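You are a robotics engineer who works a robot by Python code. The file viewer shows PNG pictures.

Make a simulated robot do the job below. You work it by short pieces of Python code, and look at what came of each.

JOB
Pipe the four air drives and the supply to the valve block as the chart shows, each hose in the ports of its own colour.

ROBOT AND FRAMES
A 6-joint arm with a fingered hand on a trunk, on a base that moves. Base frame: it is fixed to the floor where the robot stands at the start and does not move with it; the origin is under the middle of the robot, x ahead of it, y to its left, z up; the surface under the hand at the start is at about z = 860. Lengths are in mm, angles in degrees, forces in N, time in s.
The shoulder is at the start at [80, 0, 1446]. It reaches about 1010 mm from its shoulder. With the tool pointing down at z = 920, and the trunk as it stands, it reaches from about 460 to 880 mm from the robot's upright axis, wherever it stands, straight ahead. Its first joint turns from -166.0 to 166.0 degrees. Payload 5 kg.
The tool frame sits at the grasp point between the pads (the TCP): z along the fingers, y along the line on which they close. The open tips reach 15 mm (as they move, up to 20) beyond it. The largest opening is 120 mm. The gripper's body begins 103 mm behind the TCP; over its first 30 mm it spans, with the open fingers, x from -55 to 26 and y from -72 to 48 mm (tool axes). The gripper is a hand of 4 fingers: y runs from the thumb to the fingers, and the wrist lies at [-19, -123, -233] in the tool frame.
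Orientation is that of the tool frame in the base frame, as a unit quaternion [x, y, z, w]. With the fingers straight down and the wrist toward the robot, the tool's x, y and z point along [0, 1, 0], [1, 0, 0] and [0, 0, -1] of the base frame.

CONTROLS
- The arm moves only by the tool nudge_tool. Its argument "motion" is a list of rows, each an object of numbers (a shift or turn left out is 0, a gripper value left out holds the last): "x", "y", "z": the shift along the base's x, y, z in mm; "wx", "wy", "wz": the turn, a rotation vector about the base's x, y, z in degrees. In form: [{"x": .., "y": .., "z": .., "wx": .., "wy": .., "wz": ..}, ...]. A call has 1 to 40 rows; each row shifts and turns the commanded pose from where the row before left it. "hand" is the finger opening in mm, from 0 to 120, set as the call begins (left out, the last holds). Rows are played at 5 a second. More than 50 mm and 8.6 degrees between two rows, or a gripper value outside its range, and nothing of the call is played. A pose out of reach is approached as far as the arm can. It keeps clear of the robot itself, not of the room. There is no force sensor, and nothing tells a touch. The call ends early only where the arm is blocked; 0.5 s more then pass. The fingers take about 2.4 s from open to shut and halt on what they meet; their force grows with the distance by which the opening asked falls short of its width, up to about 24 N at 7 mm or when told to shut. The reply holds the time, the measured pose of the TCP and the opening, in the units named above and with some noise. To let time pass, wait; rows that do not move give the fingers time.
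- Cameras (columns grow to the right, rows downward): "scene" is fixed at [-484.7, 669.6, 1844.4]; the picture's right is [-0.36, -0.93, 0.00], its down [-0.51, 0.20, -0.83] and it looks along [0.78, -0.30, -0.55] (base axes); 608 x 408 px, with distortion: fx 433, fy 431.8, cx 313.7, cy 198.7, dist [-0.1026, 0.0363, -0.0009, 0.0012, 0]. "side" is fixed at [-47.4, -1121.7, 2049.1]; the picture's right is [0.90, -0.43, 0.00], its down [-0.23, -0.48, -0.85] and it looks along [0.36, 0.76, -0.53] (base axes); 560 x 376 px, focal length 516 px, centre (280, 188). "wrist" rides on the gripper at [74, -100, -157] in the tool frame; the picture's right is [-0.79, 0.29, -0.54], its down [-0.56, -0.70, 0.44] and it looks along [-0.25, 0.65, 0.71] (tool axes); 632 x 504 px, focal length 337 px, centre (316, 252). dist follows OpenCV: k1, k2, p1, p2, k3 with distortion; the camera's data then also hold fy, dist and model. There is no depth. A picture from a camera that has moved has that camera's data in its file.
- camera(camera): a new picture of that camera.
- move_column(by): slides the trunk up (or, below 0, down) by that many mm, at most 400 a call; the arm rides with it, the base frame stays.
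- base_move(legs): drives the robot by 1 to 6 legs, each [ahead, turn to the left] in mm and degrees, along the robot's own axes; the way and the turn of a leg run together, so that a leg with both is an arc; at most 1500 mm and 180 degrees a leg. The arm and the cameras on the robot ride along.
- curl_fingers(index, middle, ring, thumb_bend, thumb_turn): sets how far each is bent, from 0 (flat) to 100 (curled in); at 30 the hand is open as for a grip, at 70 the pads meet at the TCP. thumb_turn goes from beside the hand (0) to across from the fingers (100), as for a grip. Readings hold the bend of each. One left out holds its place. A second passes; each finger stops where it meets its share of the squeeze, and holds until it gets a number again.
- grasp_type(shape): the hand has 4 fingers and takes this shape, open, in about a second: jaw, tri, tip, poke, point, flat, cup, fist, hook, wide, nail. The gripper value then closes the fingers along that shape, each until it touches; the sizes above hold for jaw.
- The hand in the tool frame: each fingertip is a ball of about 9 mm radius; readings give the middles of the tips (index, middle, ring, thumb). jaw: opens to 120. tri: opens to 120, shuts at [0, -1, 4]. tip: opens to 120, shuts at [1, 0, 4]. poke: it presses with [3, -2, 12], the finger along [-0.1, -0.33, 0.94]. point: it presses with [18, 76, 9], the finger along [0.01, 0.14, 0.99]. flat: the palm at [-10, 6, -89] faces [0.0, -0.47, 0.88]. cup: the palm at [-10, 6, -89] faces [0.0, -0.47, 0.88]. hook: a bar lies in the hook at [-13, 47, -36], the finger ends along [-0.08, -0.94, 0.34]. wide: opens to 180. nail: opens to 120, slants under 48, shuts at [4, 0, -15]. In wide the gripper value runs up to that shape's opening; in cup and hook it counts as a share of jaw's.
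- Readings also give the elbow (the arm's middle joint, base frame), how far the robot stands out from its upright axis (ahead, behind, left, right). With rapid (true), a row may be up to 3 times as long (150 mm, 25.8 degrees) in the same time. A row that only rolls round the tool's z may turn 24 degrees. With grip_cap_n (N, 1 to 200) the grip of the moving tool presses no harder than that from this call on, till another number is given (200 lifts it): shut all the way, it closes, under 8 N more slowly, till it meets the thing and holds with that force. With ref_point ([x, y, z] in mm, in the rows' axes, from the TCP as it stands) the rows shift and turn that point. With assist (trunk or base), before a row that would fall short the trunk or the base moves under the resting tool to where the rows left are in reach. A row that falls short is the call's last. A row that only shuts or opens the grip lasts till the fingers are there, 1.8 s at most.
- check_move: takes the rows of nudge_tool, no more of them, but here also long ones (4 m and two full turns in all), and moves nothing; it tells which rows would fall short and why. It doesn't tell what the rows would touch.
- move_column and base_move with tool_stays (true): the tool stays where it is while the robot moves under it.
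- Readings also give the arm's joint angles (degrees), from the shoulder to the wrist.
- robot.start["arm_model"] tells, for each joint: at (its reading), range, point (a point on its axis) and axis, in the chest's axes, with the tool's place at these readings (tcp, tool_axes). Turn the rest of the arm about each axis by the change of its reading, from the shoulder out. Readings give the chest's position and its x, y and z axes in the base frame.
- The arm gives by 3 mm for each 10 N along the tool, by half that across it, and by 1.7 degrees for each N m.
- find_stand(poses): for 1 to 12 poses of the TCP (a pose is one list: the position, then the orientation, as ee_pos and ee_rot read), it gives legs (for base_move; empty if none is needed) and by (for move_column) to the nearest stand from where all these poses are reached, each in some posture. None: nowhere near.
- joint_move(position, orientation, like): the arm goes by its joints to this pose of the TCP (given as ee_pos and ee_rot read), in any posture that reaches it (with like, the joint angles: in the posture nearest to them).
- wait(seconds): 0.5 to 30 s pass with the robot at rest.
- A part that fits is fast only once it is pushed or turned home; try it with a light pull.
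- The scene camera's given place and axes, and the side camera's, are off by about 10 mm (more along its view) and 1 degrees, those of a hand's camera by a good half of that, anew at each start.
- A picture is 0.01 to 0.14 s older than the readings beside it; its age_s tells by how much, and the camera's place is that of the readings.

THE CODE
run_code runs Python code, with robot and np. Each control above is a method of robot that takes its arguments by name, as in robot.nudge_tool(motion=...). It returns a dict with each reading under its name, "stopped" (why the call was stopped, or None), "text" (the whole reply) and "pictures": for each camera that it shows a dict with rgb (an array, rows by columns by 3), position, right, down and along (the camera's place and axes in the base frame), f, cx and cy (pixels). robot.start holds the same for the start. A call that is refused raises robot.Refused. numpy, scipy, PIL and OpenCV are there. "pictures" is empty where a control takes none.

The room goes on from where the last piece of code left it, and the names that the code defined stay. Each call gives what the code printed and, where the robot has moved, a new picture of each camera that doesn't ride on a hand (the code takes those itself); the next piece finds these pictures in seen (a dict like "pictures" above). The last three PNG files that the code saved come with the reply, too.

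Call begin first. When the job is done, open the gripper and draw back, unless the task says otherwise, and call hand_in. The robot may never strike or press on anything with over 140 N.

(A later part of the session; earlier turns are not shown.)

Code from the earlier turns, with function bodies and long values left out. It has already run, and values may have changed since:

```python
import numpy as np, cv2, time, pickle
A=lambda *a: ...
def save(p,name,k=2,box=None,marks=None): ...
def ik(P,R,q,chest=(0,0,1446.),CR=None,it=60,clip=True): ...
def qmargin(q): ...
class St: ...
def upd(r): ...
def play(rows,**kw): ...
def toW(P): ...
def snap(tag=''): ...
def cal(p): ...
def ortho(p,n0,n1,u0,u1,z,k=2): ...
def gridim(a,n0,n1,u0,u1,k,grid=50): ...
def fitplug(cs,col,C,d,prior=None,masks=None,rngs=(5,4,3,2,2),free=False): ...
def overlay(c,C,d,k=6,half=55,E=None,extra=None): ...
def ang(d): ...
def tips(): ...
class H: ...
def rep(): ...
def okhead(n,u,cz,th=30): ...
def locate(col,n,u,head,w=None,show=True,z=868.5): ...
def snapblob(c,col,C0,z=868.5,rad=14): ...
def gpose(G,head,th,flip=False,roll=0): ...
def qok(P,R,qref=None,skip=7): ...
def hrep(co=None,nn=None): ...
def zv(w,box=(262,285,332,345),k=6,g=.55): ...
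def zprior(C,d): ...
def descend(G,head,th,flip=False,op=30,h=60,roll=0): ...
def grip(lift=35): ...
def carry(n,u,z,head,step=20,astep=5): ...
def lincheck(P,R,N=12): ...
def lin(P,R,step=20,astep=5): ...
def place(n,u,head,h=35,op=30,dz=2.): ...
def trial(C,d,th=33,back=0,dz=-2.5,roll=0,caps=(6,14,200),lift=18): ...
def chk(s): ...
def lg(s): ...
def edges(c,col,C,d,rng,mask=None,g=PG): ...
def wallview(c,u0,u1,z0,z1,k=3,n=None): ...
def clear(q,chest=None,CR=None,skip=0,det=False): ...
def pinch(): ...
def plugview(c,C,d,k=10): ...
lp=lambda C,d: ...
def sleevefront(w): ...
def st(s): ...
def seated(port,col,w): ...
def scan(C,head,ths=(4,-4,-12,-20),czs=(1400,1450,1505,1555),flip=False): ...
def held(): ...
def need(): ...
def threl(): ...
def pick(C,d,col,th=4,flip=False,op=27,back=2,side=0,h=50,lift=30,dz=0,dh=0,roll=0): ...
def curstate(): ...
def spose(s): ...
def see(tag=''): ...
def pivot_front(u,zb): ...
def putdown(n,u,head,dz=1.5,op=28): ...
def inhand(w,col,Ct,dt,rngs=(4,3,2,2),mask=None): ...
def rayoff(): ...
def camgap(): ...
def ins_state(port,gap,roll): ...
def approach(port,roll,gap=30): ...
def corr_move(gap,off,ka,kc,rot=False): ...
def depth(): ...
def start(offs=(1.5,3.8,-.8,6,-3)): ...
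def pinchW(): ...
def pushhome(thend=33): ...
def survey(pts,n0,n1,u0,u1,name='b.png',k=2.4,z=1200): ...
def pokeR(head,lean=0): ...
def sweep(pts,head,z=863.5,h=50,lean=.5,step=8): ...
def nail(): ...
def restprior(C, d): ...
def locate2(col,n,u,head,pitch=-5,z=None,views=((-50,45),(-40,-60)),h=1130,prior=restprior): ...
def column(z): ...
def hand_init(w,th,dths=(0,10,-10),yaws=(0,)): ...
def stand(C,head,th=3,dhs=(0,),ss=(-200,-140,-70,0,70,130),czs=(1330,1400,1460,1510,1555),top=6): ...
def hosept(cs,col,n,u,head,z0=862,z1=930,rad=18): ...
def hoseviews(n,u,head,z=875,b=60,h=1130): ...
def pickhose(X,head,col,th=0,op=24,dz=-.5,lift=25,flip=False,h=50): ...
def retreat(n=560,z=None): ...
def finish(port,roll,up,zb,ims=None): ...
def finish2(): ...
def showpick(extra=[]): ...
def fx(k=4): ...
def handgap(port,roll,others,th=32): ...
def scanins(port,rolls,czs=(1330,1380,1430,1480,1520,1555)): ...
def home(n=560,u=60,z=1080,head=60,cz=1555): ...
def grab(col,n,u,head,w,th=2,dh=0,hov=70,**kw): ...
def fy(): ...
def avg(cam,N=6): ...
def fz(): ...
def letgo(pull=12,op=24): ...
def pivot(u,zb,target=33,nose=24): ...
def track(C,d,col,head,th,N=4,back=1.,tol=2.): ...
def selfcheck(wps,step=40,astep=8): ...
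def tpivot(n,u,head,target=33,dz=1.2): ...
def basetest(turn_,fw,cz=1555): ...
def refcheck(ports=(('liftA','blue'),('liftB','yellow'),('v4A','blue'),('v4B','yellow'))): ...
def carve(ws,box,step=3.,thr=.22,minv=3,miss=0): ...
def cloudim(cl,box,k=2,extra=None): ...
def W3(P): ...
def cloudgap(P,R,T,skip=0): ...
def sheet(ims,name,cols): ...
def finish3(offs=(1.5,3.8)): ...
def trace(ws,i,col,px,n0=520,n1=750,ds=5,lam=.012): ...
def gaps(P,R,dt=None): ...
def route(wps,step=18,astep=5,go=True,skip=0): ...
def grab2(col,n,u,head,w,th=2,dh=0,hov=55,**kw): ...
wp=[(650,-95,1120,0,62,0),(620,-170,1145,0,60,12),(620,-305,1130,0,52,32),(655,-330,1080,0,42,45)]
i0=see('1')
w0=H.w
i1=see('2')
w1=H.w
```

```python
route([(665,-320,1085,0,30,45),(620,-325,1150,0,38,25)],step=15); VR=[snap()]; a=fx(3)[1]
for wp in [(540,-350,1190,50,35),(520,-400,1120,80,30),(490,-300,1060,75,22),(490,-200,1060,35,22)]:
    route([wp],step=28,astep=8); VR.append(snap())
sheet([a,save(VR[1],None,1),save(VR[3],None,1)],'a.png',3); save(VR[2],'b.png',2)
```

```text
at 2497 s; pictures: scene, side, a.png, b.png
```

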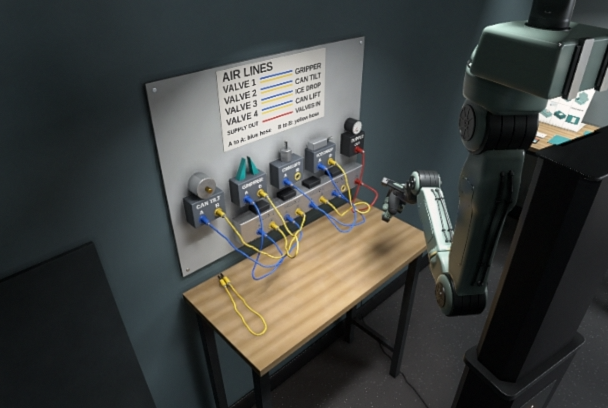

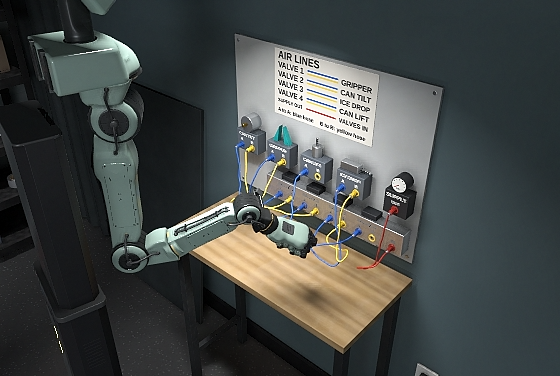

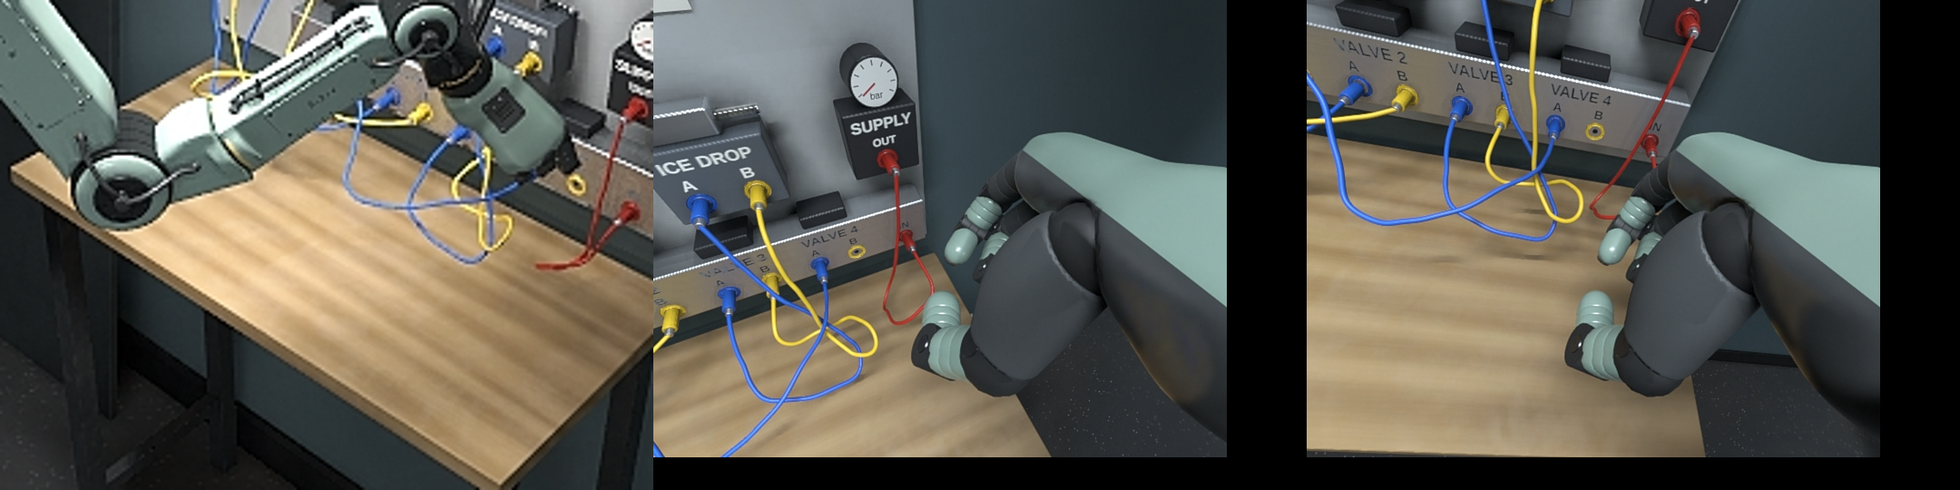

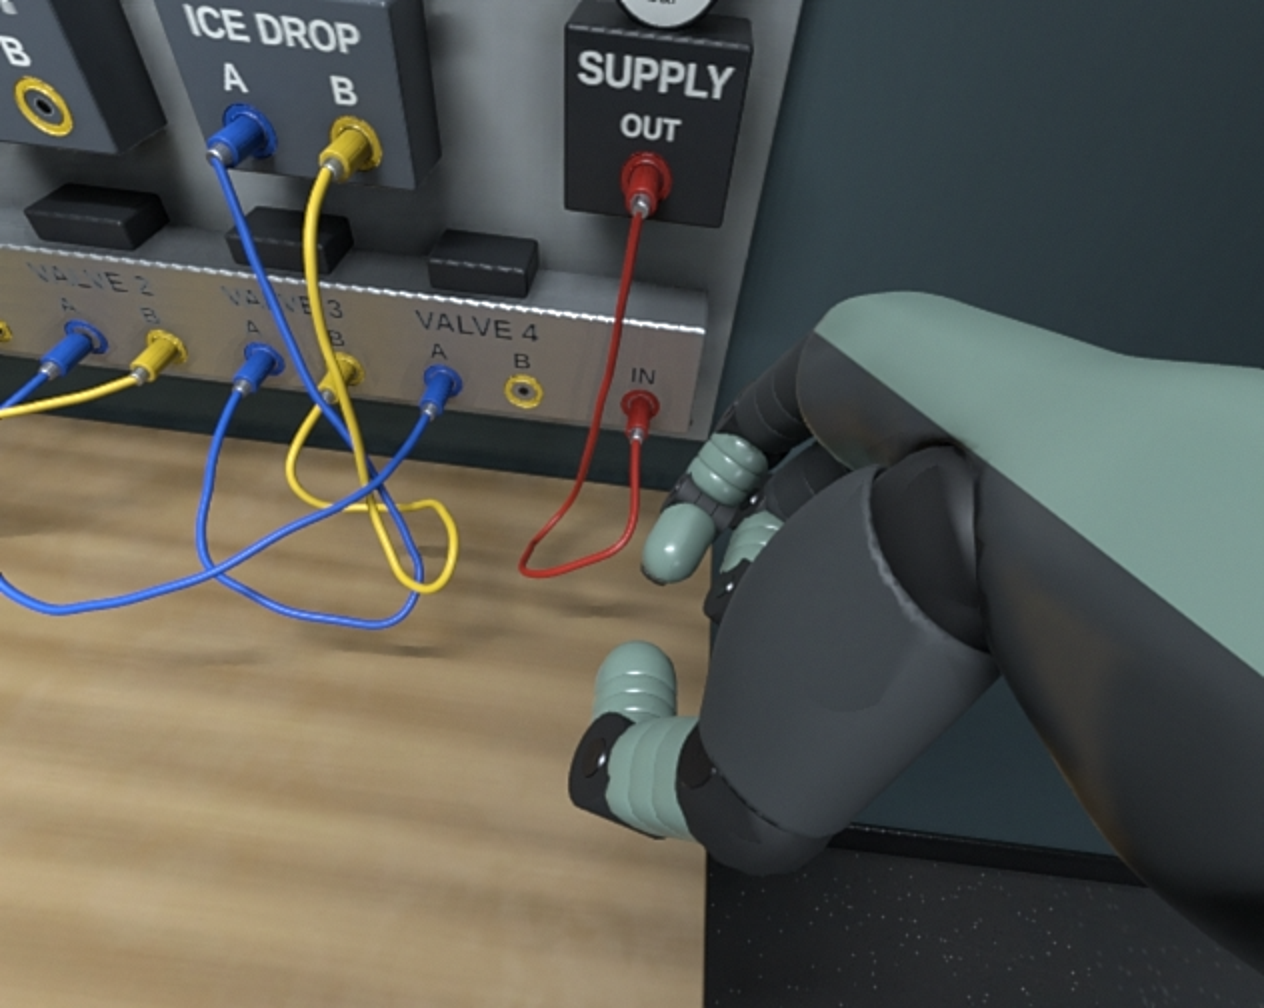

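```python
wp=[(480,-60,1050,40,8),(475,100,1020,60,2),(480,220,990,70,2)]
print(route(wp,go=False),selfcheck(wp)[:100]); route(wp,step=25,astep=7); w1=snap()
route([(510,270,960,15,8)],step=20,astep=7); w2=snap()
cs=[cal(w1),cal(w2)]
for n in (540,555,570): X=hosept(cs,'y',n,277,0,z0=862,z1=875,rad=15)
sheet([gridim(ortho(cal(w),420,800,150,400,865,2),420,800,150,400,2) for w in (w1,w2)]+[save(w2,None,1)],'a.png',3)
wp=[(550,276,870,0,5),(545,272,885,0,5),(495,225,885,40,3),(478,120,885,70,2),(478,-60,885,80,2),(480,-230,885,85,2)]
print(route(wp,go=False),selfcheck(wp)[:100])
```

```text
(np.float64(17.5), array([ 480.,  -60., 1050.,   40.,    8.,    0.]), array([ -7., -15.,   0., 130., -21., -82.,  44.])) every row is in reach
fingertips at the last pose, as now bent (base frame): [[375.0, 393.0, 988.0],
hose [540.   281.42 864.79] score 0.47
hose [555.   276.87 865.43] score 0.49
hose [570.   276.   866.68] score 0.48
(np.float64(3.0), array([550., 276., 870.,   0.,   5.,   0.]), array([-55.,  30.,   0.,  42., -30., -96., 138.])) would fall short: row 10, 11, 12, 13, 14, 15 (row 10: the arm would meet the robot's body; short by
at 2504 s; pictures: scene, side, a.png
```

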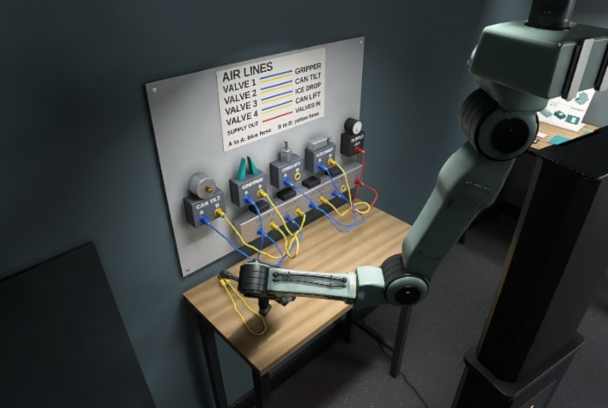

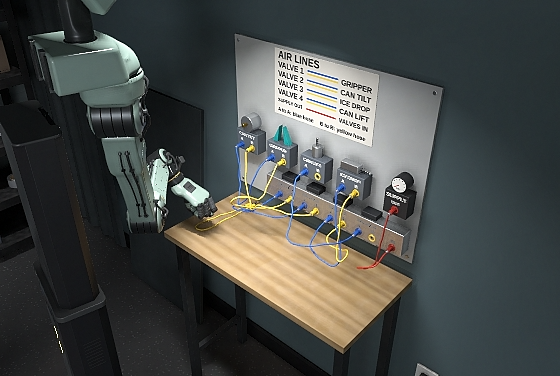

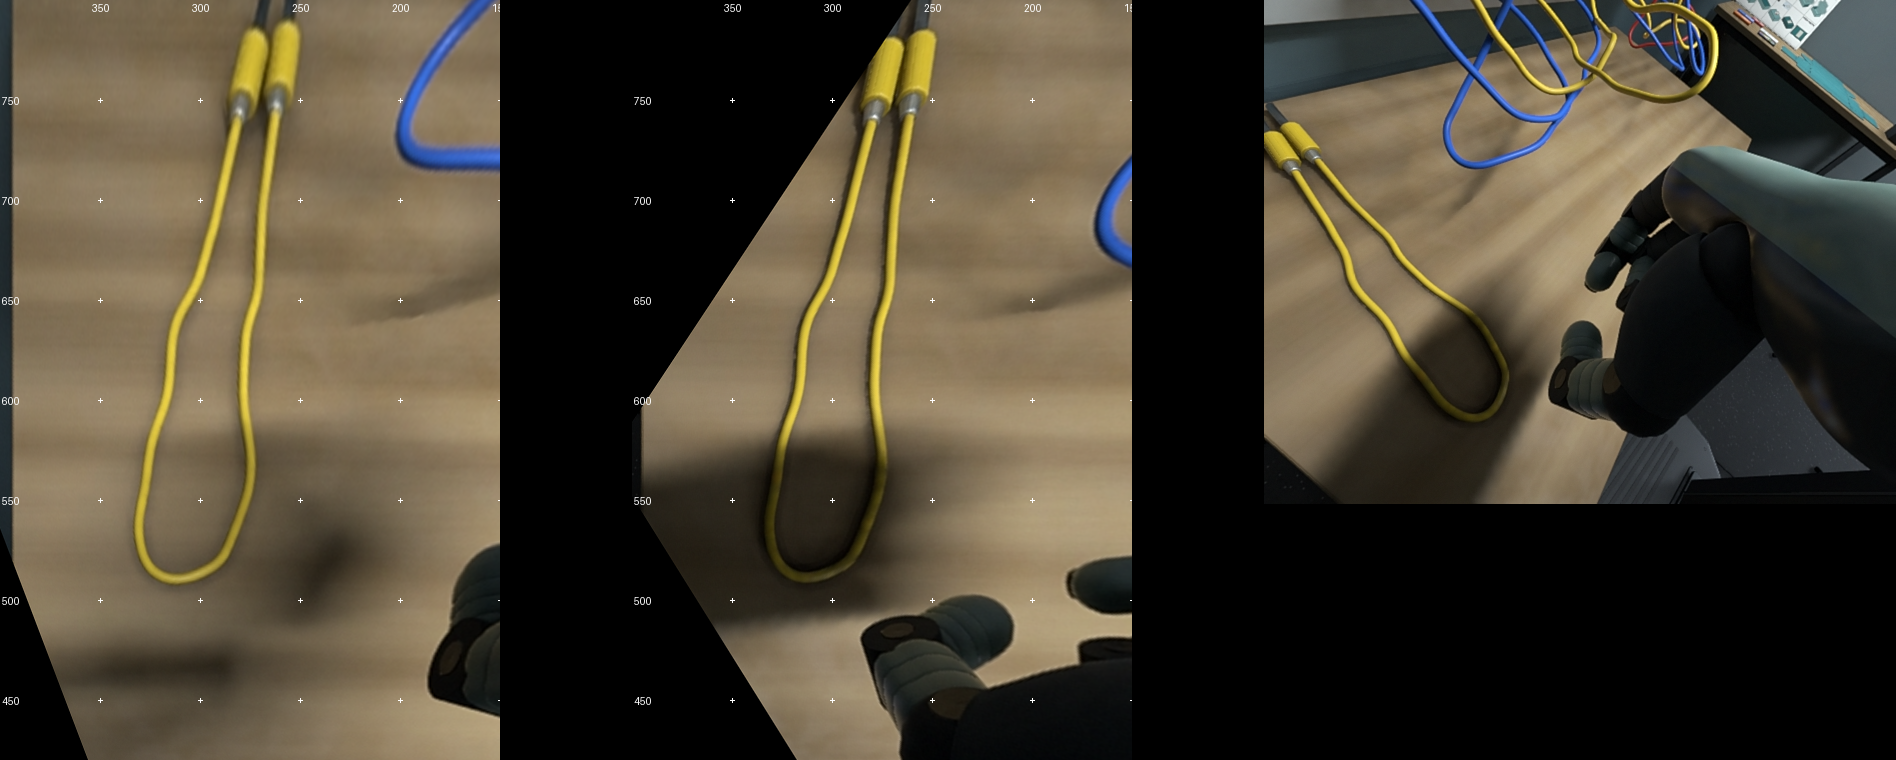

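```python
for hh,tt in ((60,0),(55,-3),(45,0)):
    wp=[(545,272,885,0,4),(495,225,885,35,2),(485,120,885,hh-5,tt),(487,-60,885,hh,tt),(490,-200,885,hh+10,tt)]
    print(hh,tt,route(wp,go=False),selfcheck(wp)[:100])
X=hosept(cs,'y',556,277,0,z0=862,z1=867,rad=15); H.flip=False; H.head=0
route([(555,276,912,0,4)],step=15); pickhose(X,0,'y',th=4,op=22,dz=-.5,lift=14,h=40)
sheet(pick.im,'a.png',2)
```

```text
60 0 (np.float64(6.7), array([517., 269., 946.,  12.,   7.,  -0.]), array([ -59.,   16.,    0.,   78.,  -37., -108.,  120.])) every row is in reach
fingertips at the last pose, as now bent (base frame): [[549.0, 12.0, 883.0], 
55 -3 (np.float64(6.7), array([517., 269., 946.,  12.,   7.,  -0.]), array([ -59.,   16.,    0.,   78.,  -37., -108.,  120.])) every row is in reach
fingertips at the last pose, as now bent (base frame): [[549.0, 10.0, 883.0], 
45 0 (np.float64(6.7), array([517., 269., 946.,  12.,   7.,  -0.]), array([ -59.,   16.,    0.,   78.,  -37., -108.,  120.])) every row is in reach
fingertips at the last pose, as now bent (base frame): [[549.0, 6.0, 883.0], [
hose [556.   276.42 864.09] score 0.49
at [-0.66 -0.44  0.69]
tip spacing 18.7
at 2512 s; pictures: scene, side, a.png
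```

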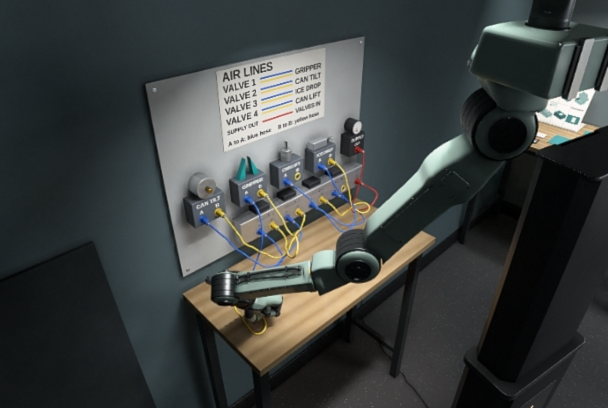

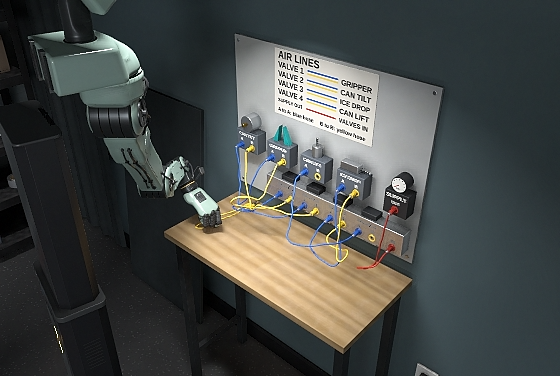

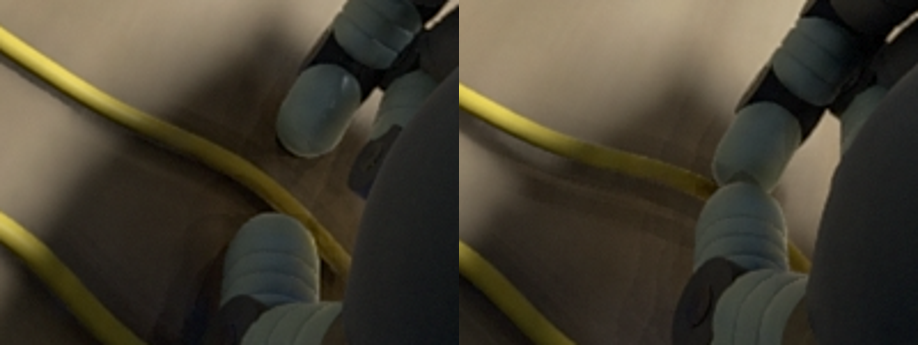

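```python
play([{}],hand=0,grip_cap_n=12)
route([(505,230,882,25,2),(495,120,882,45,0),(492,0,882,55,0)],step=12); w1=snap(); t=tips(); print('tip spacing %.1f'%np.linalg.norm(t[0]-t[3]))
sheet([save(w1,None,1)]+fx(3)[:1],'a.png',2)
```

```text
tip spacing 18.0
at 2519 s; pictures: scene, side, a.png
```

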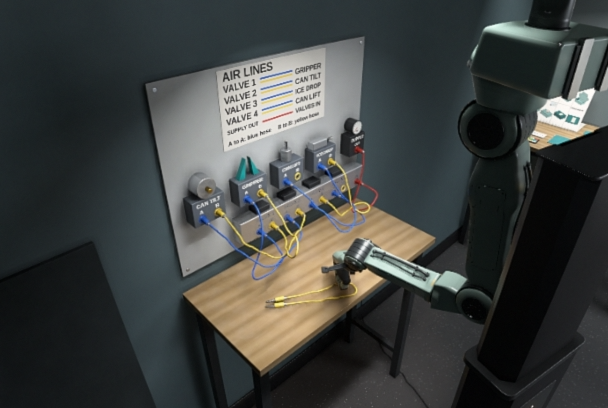

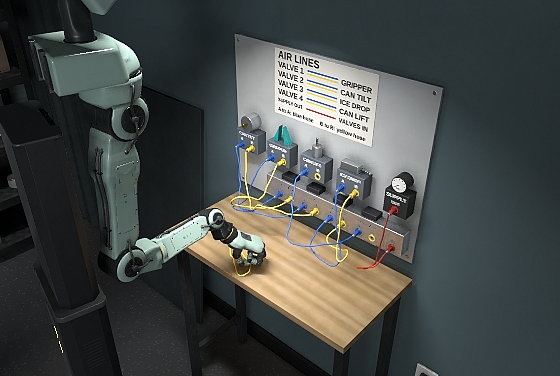

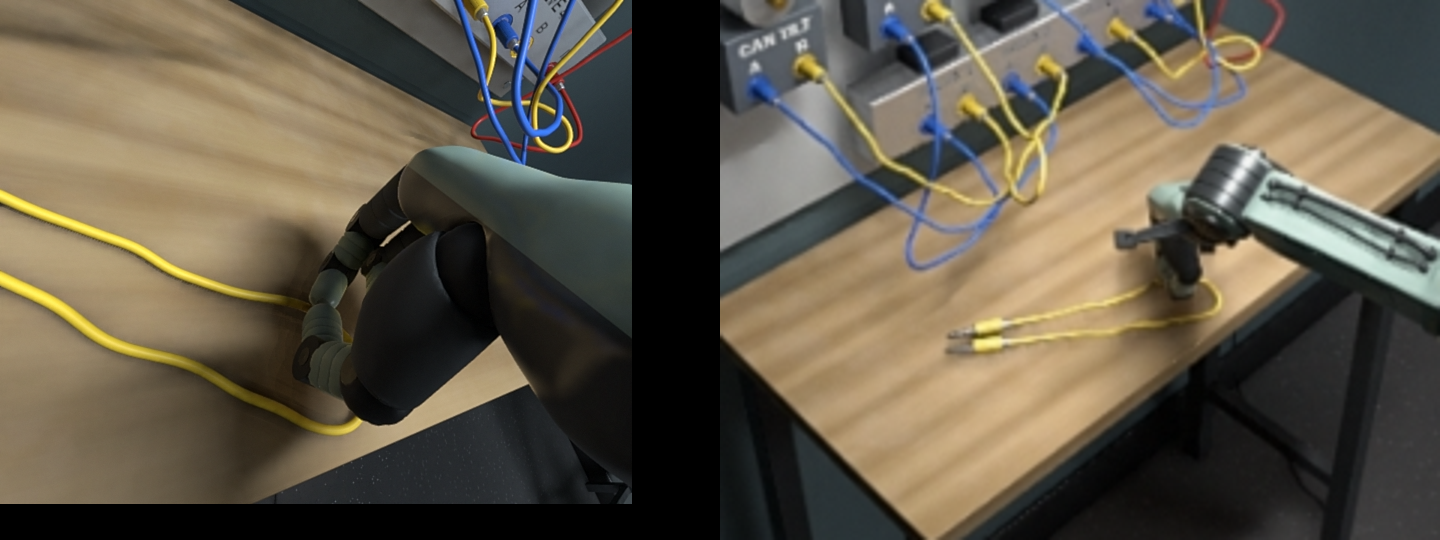

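```python
route([(500,-70,880,62,0),(502,-80,870.5,62,0)],step=10); play([{}],hand=24,grip_cap_n=200); upd(robot.wait(seconds=.8))
route([(502,-80,905,62,0)],step=10); route([(490,-20,980,65,0)]); w1=snap(); route([(485,80,990,65,0)]); w2=snap()
sheet([gridim(ortho(cal(w),400,680,-160,280,865,2.1),400,680,-160,280,2.1) for w in (w1,w2)],'a.png',2)
```

```text
at 2529 s; pictures: scene, side, a.png
```

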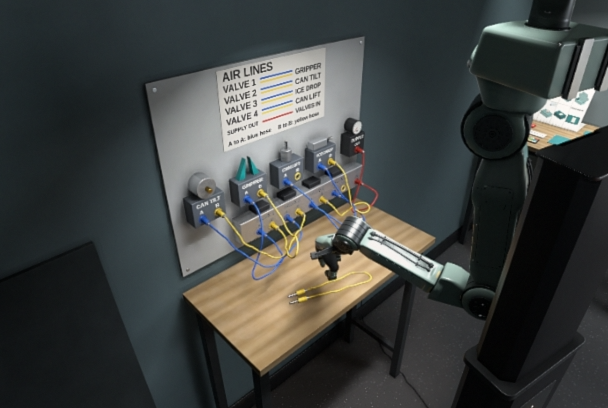

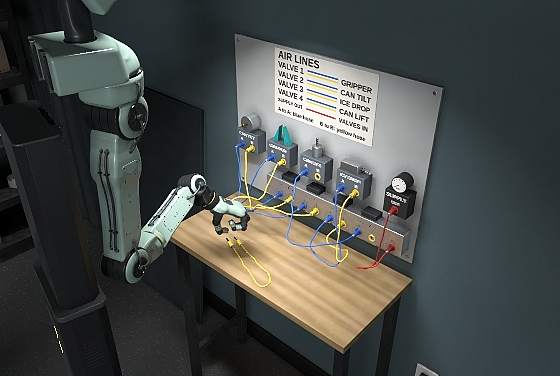

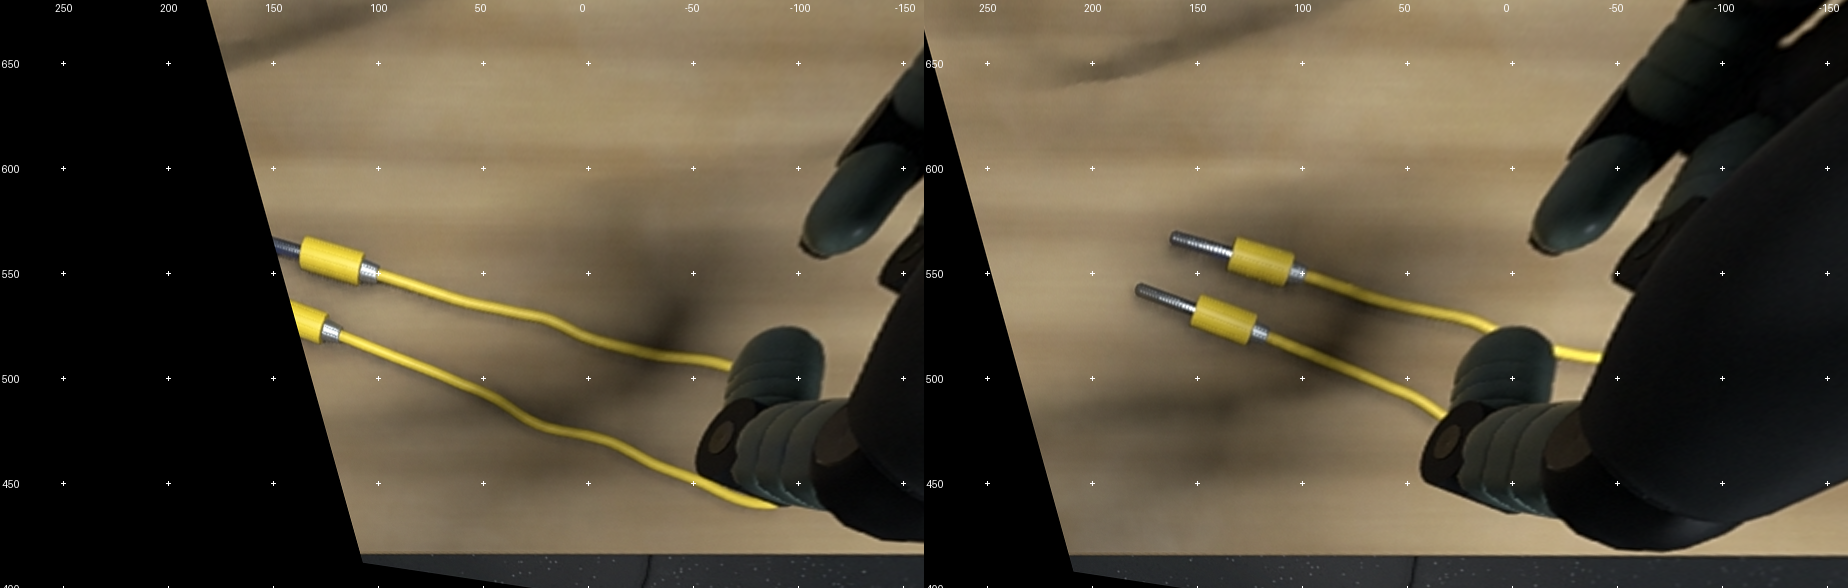

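```python
cs=[cal(w1),cal(w2)]; X=hosept(cs,'y',503,75,68,z0=862,z1=869,rad=12)
route([(502,74,912,68,0)],step=15); pickhose(X,68,'y',th=0,op=20,dz=-.5,lift=16,h=40)
t=tips()
if np.linalg.norm(t[0]-t[3])>17:
    play([{}],hand=0,grip_cap_n=12); route([(490,110,915,80,0),(488,175,900,92,0),(488,185,872,92,0)],step=10)
w3=snap(); sheet(pick.im+[save(w3,None,.8),fx(2.2)[0]],'a.png',4)
```

```text
hose [503.25  74.9  865.11] score 0.42
at [-0.7  -1.83  0.47]
tip spacing 17.3
at 2542 s; pictures: scene, side, a.png
```

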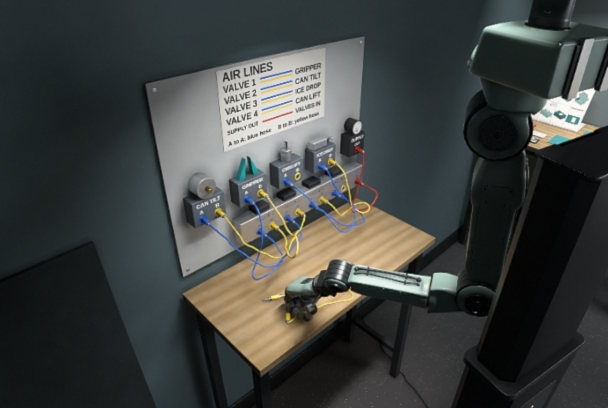

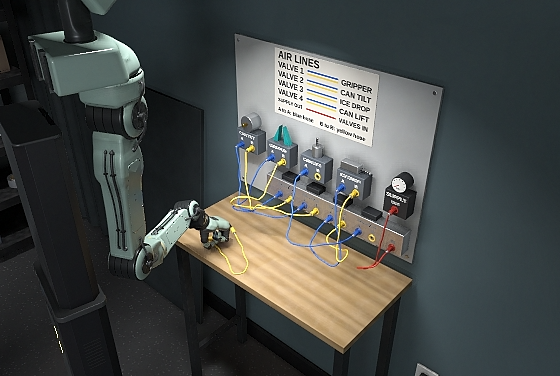

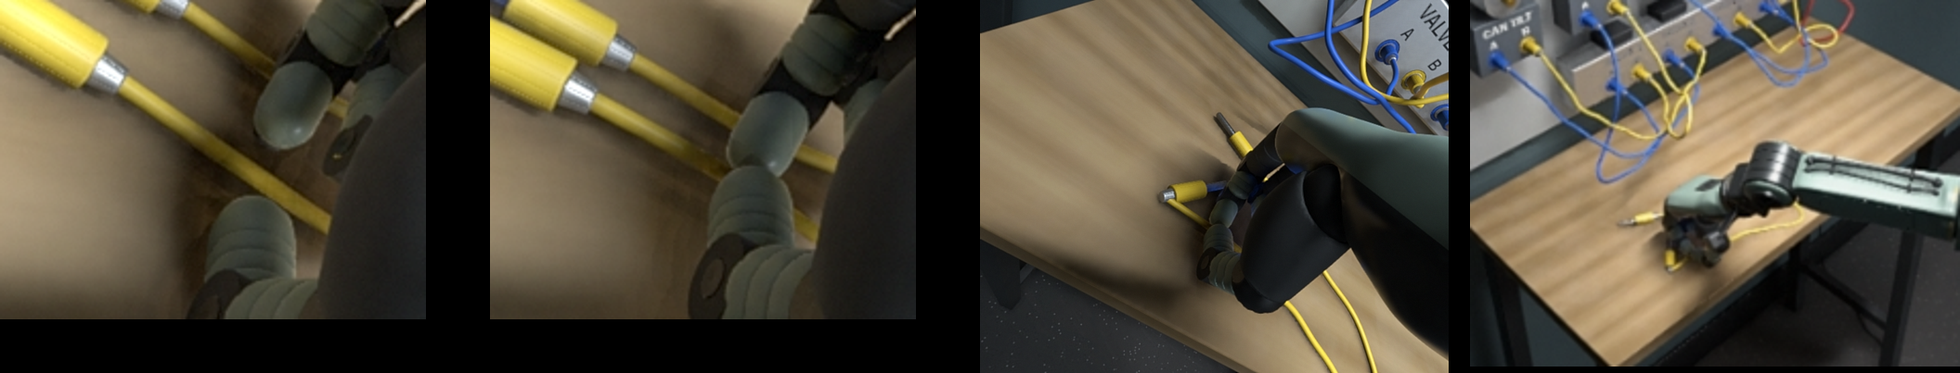

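```python
play([{}],hand=24,grip_cap_n=200); upd(robot.wait(seconds=.8))
route([(488,185,910,92,0)],step=8); route([(480,160,990,80,0)]); w1=snap(); route([(480,230,990,60,0)]); w2=snap()
sheet([gridim(ortho(cal(w),400,680,-100,340,865,2.1),400,680,-100,340,2.1) for w in (w1,w2)],'a.png',2)
```

```text
at 2549 s; pictures: scene, side, a.png
```

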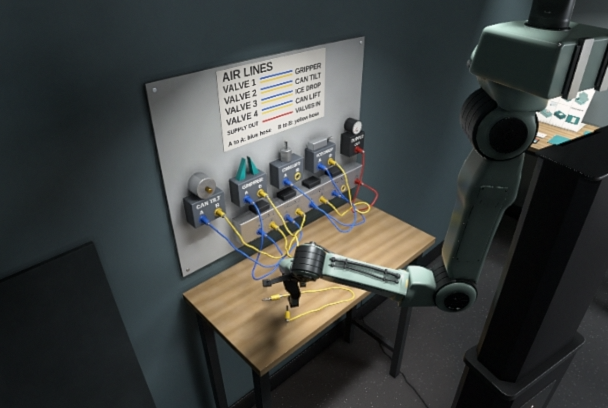

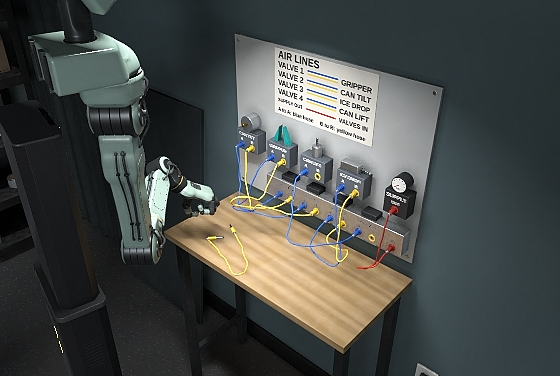

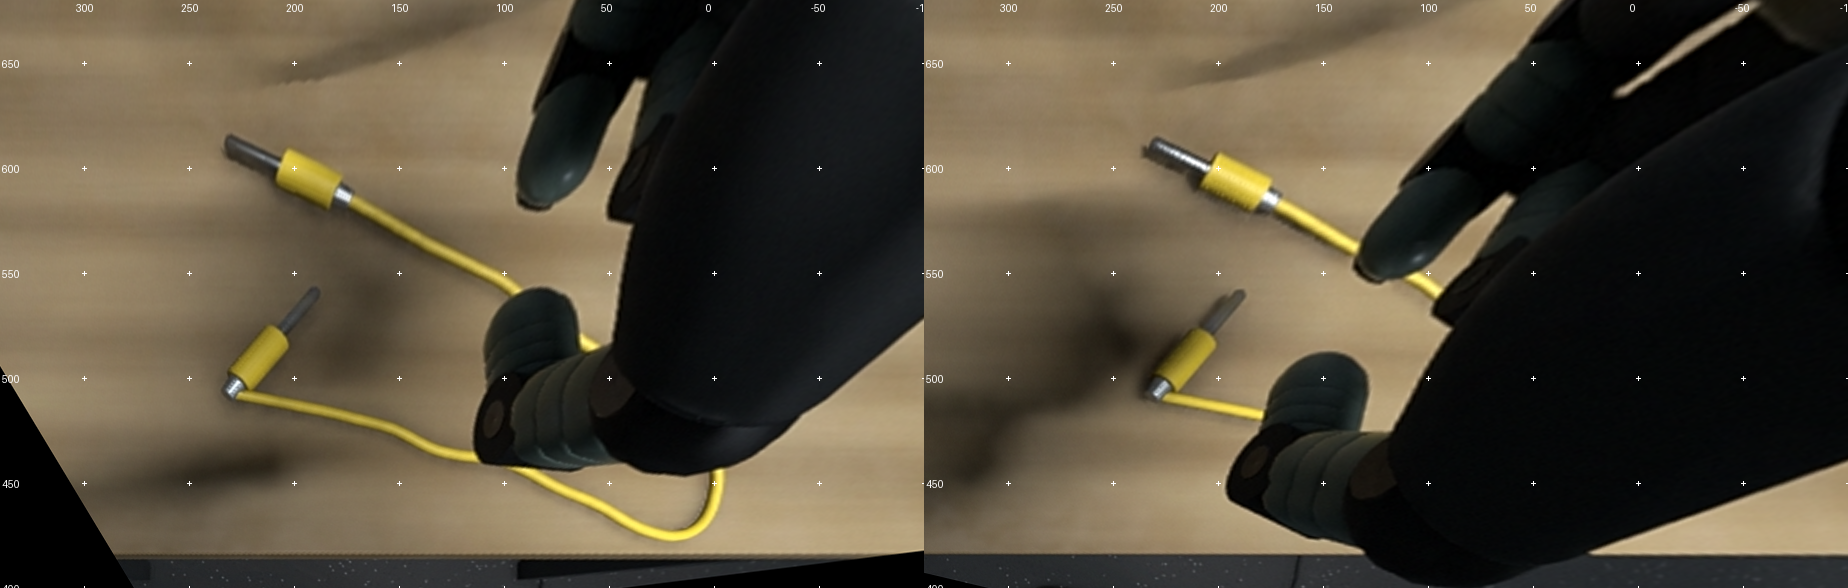

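```python
C0,d0=locate('y',509,216,-40,w=w2)
C,d=fitplug([cal(w1),cal(w2)],'y',C0,d0,prior=restprior,rngs=(6,4,3,2,2)); print(toW(C),ang(d),'cost %.2f'%fitplug.cost,fitplug.n)
for hh in (-20,-25,-30):
  for th in (2,6):
    wp=[(495,222,950,10,th+4),(500,220,915,hh,th),(509,216,869.5,hh,th)]
    print(hh,th,route(wp,go=False,skip=7),selfcheck(wp)[:80])
sheet([overlay(cal(w),C,d,5,50) for w in (w1,w2)],'a.png',2)
```

```text
plug [507.12 218.25 868.8 ] [-40.45  -2.16] cost 0.29 [84]
[507.71 217.58 868.47] [-40.22  -2.83] cost 0.30 [85, 86]
-20 2 (-99, array([498., 221., 930.,  -7.,   4.,   0.]), array([ -53.,   16.,    0.,   74.,  -30., -115.,  132.])) would fall short: row 6, 7 (row 6: joint 5 at its end (1 is at the shoulder); sh
-20 6 (-99, array([499., 220., 920., -16.,   7.,   0.]), array([ -53.,   18.,    0.,   69.,  -28., -115.,  142.])) would fall short: row 7 (row 7: joint 5 at its end (1 is at the shoulder); short
-25 2 (-99, array([497., 221., 937.,  -3.,   4.,   0.]), array([ -54.,   15.,    0.,   78.,  -32., -115.,  128.])) would fall short: row 6, 7 (row 6: joint 5 at its end (1 is at the shoulder); sh
-25 6 (-99, array([498., 221., 928., -12.,   8.,   0.]), array([ -54.,   17.,    0.,   73.,  -30., -115.,  139.])) would fall short: row 6, 7 (row 6: joint 5 at its end (1 is at the shoulder); sh
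-30 2 (-99, array([497., 221., 938.,  -3.,   5.,   0.]), array([ -54.,   15.,    0.,   78.,  -32., -115.,  128.])) would fall short: row 6, 7 (row 6: joint 5 at its end (1 is at the shoulder); sh
-30 6 (-99, array([498., 221., 931., -12.,   8.,   0.]), array([ -54.,   16.,    0.,   74.,  -30., -115.,  139.])) would fall short: row 6, 7 (row 6: joint 5 at its end (1 is at the shoulder); sh
at 2549 s; pictures: scene, side, a.png
```

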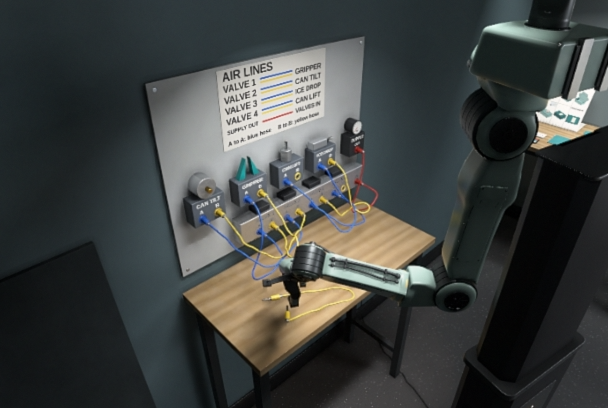

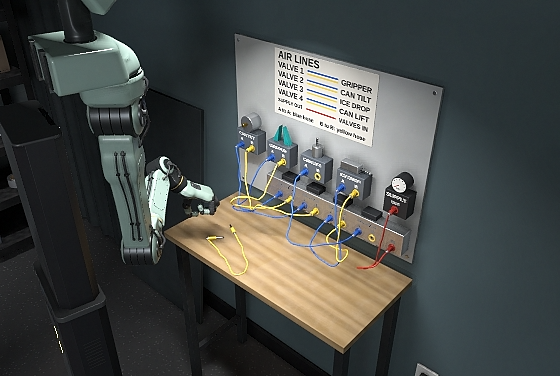

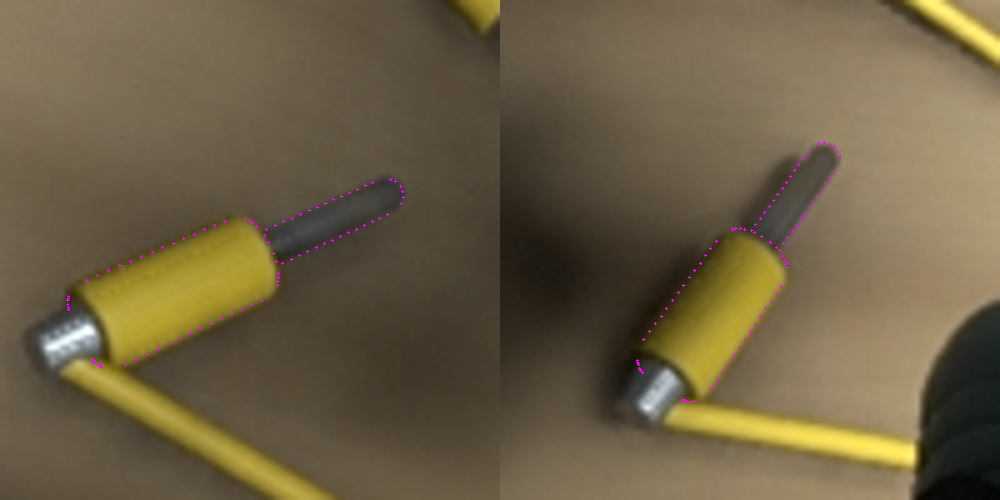

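```python
def tryat(ch,CR,wps):
    q=St.q.copy(); m=99; e4=180; j2=99
    for s in wps:
        P,R=spose(A(*(list(s)+[0]*(6-len(s))))); q,e=ik(P,R,q,ch,CR); m=min(m,-99 if e>.5 else min(qmargin(q),clear(q,ch,CR,skip=7))); e4=min(e4,q[3]); j2=min(j2,q[1])
    return round(m),round(e4),round(j2)
wp=[(495,222,950,20,6),(500,220,925,-5,4),(503,218,912,-25,3),(509,216,869.5,-25,3)]
for s in (0,-40,-80,-120):
    for cz in (1555,1510):
        ch=St.chest+St.CR[:,0]*s; ch[2]=cz
        print(s,cz,tryat(ch,St.CR,wp),tryat(ch,St.CR,[(500,100,1050,20,15),(680,-82,1085,0,28),(738,-82,1099,0,60),(750,-65,1137,0,33,15)]))
```

```text
0 1555 (-99, 49, 6) (12, 93, -6)
0 1510 (-99, 62, 7) (6, 99, -3)
-40 1555 (2, 38, 10) (15, 85, -1)
-40 1510 (-99, 53, 10) (9, 91, 1)
-80 1555 (-99, 15, 13) (17, 77, 3)
-80 1510 (-99, 41, 14) (11, 81, 5)
-120 1555 (-99, 21, 17) (17, 66, 8)
-120 1510 (5, 16, 18) (14, 70, 10)
at 2549 s; pictures: none, as the robot has not moved
```

```python
cs=[cal(w1),cal(w2)]; X=hosept(cs,'y',482,185,78,z0=862,z1=868,rad=10)
X=hosept(cs[:1],'y',474,147,70,z0=864,z1=865,rad=10)
wp=[(474,147,912,68,0),(474,147,870,68,0),(474,95,875,68,0)]; print(route(wp,go=False),selfcheck(wp)[:80])
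route(wp[:1],step=18); pickhose(X,68,'y',th=0,op=20,dz=-.5,lift=6,h=40)
t=tips()
if np.linalg.norm(t[0]-t[3])>16.5:
    route([(476,118,873,70,0),(476,92,872,72,0)],step=7)
w3=snap(); sheet(pick.im+[save(w3,None,.8),fx(2.2)[0]],'a.png',4)
```

```text
hose [483.78 184.62 864.61] score 0.39
hose [473.01 147.36 864.25] score 0.39
(np.float64(3.0), array([474., 147., 870.,  68.,   0.,   0.]), array([-43., -13.,   0.,  98., -33., -64.,  62.])) every row is in reach
fingertips at the last pose, as now bent (base frame): [[4
at [ 0.5  -0.37  0.3 ]
tip spacing 18.8
at 2560 s; pictures: scene, side, a.png
```

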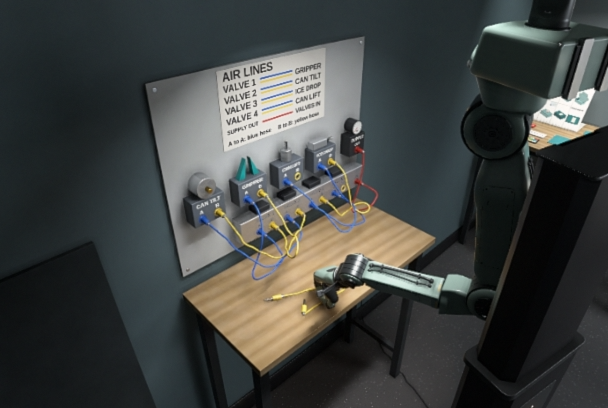

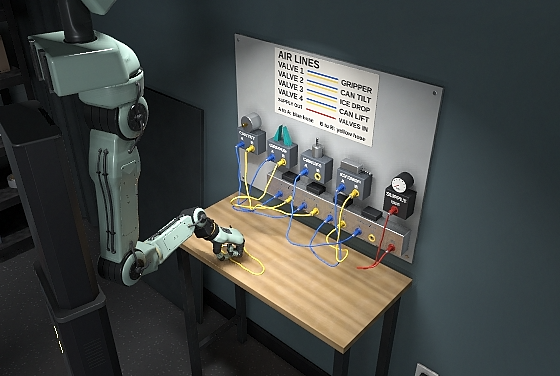

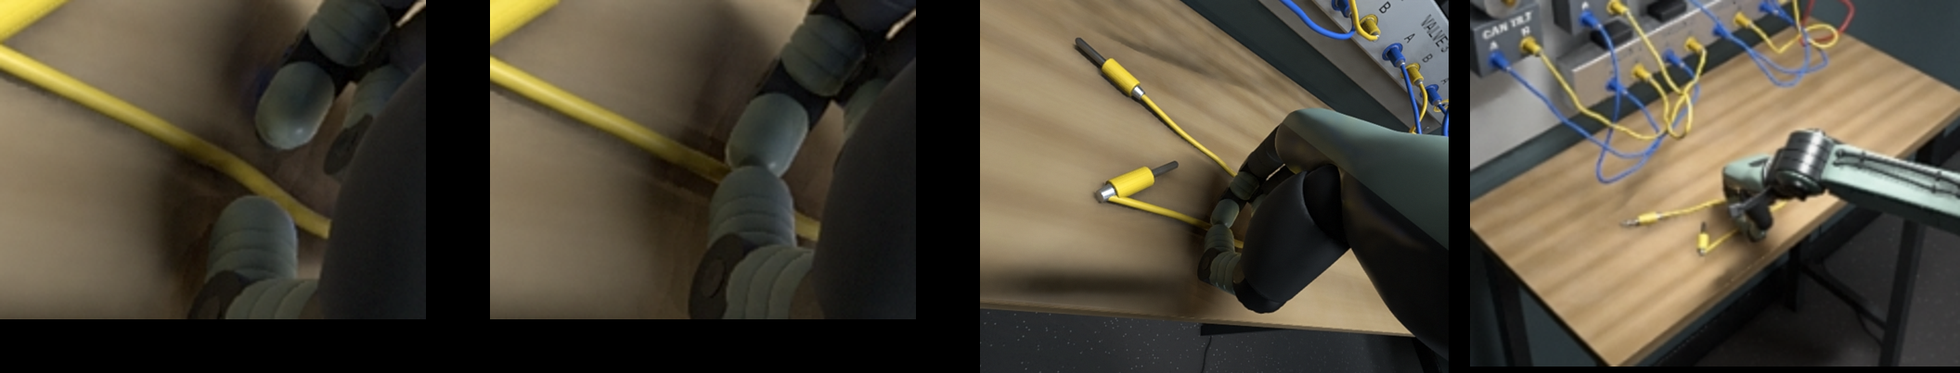

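```python
route([(490,30,885,62,0),(505,-50,890,58,0)],step=10); a=[fx(3)[0]]; w3=snap(); t=tips(); print(np.linalg.norm(t[0]-t[3]))
sheet(a+[save(w3,None,1)],'a.png',2)
```

```text
18.824983399727078
at 2564 s; pictures: scene, side, a.png
```

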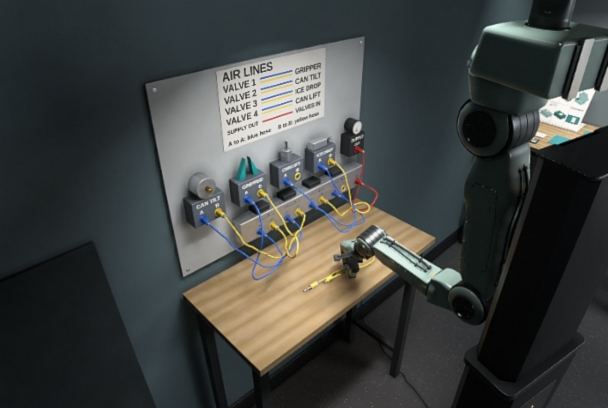

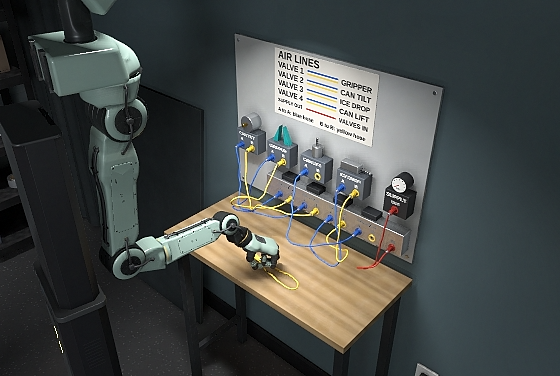

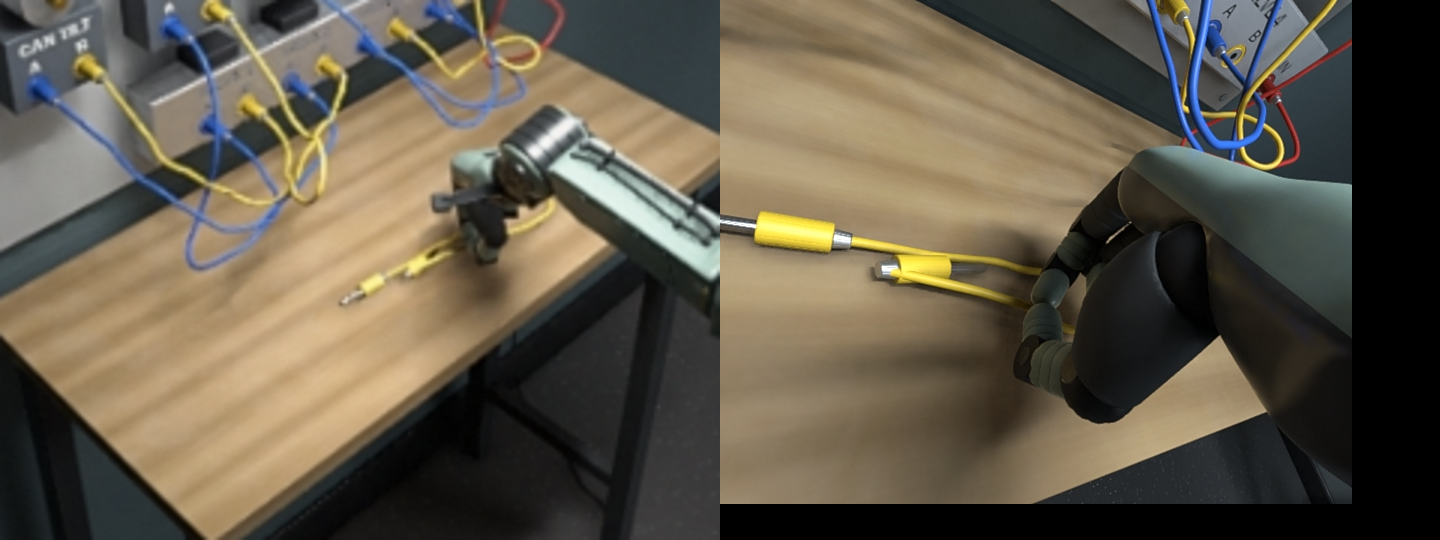

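```python
route([(495,-60,871,58,0)],step=7); play([{}],hand=22,grip_cap_n=200); upd(robot.wait(seconds=.8))
route([(495,-60,910,58,0)],step=8); route([(485,30,985,65,0)]); w1=snap()
sheet([gridim(ortho(cal(w1),400,680,-200,240,865,2.1),400,680,-200,240,2.1),fx(3)[0]],'a.png',2)
```

```text
Traceback (most recent call last):
  File "code273", line 2, in <module>
    route([(495,-60,910,58,0)],step=8); route([(485,30,985,65,0)]); w1=snap()
                                        ~~~~~^^^^^^^^^^^^^^^^^^^^^
  File "code254", line 5, in route
    if not t.startswith('every row'): raise Exception(t)
                                      ^^^^^^^^^^^^^^^^^^
Exception: would fall short: row 2 (row 2: the arm would meet the robot's body; short by 21.0 mm and 1.0 degrees; the last pose is in reach with the trunk moved by -50.0 mm; with assist the robot looks for a place from which the rows are in reach)
fingertips at the last pose, as now bent (base frame): [[453.0,
at 2568 s; pictures: scene, side
```

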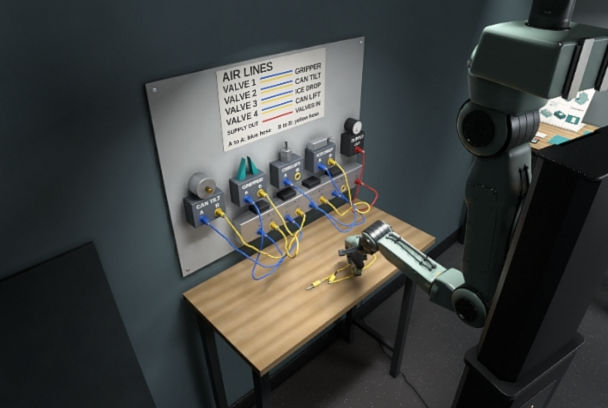

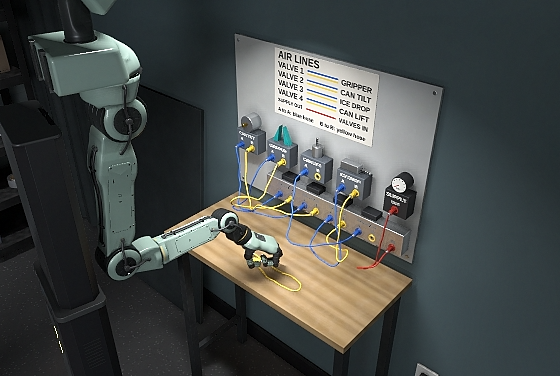

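```python
route([(500,-60,960,58,0)],step=15)
r=upd(robot.base_move(legs=[[-45,0]],tool_stays=True)); upd(robot.wait(seconds=1)); print(r['robot x, y, heading'],curstate(),St.q.round())
scanins('v4B',[12,16],czs=(1480,1520,1555)); scanins('liftB',[15],czs=(1555,)); print(handgap('liftB',15,['liftA','iceA']),handgap('liftB',25,['liftA','iceA']))
route([(485,30,985,65,0)]); w1=snap()
sheet([gridim(ortho(cal(w1),400,680,-200,240,865,2.1),400,680,-200,240,2.1),fx(3)[0]],'a.png',2)
```

```text
[-46.6, 53.0, 9.5] [499.44 -60.35 961.71  58.2    0.18   0.1 ] [ -3.  -8.   0. 109. -15. -66.  24.]
v4B 12 {1480: 24, 1520: 24, 1555: 24}
v4B 16 {1480: 24, 1520: 24, 1555: 24}
liftB 15 {1555: 15}
({'liftA': (7, 13), 'iceA': (30, 4)}, 19) ({'liftA': (14, 13), 'iceA': (26, 5)}, 19)
at 2574 s; pictures: scene, side, a.png
```

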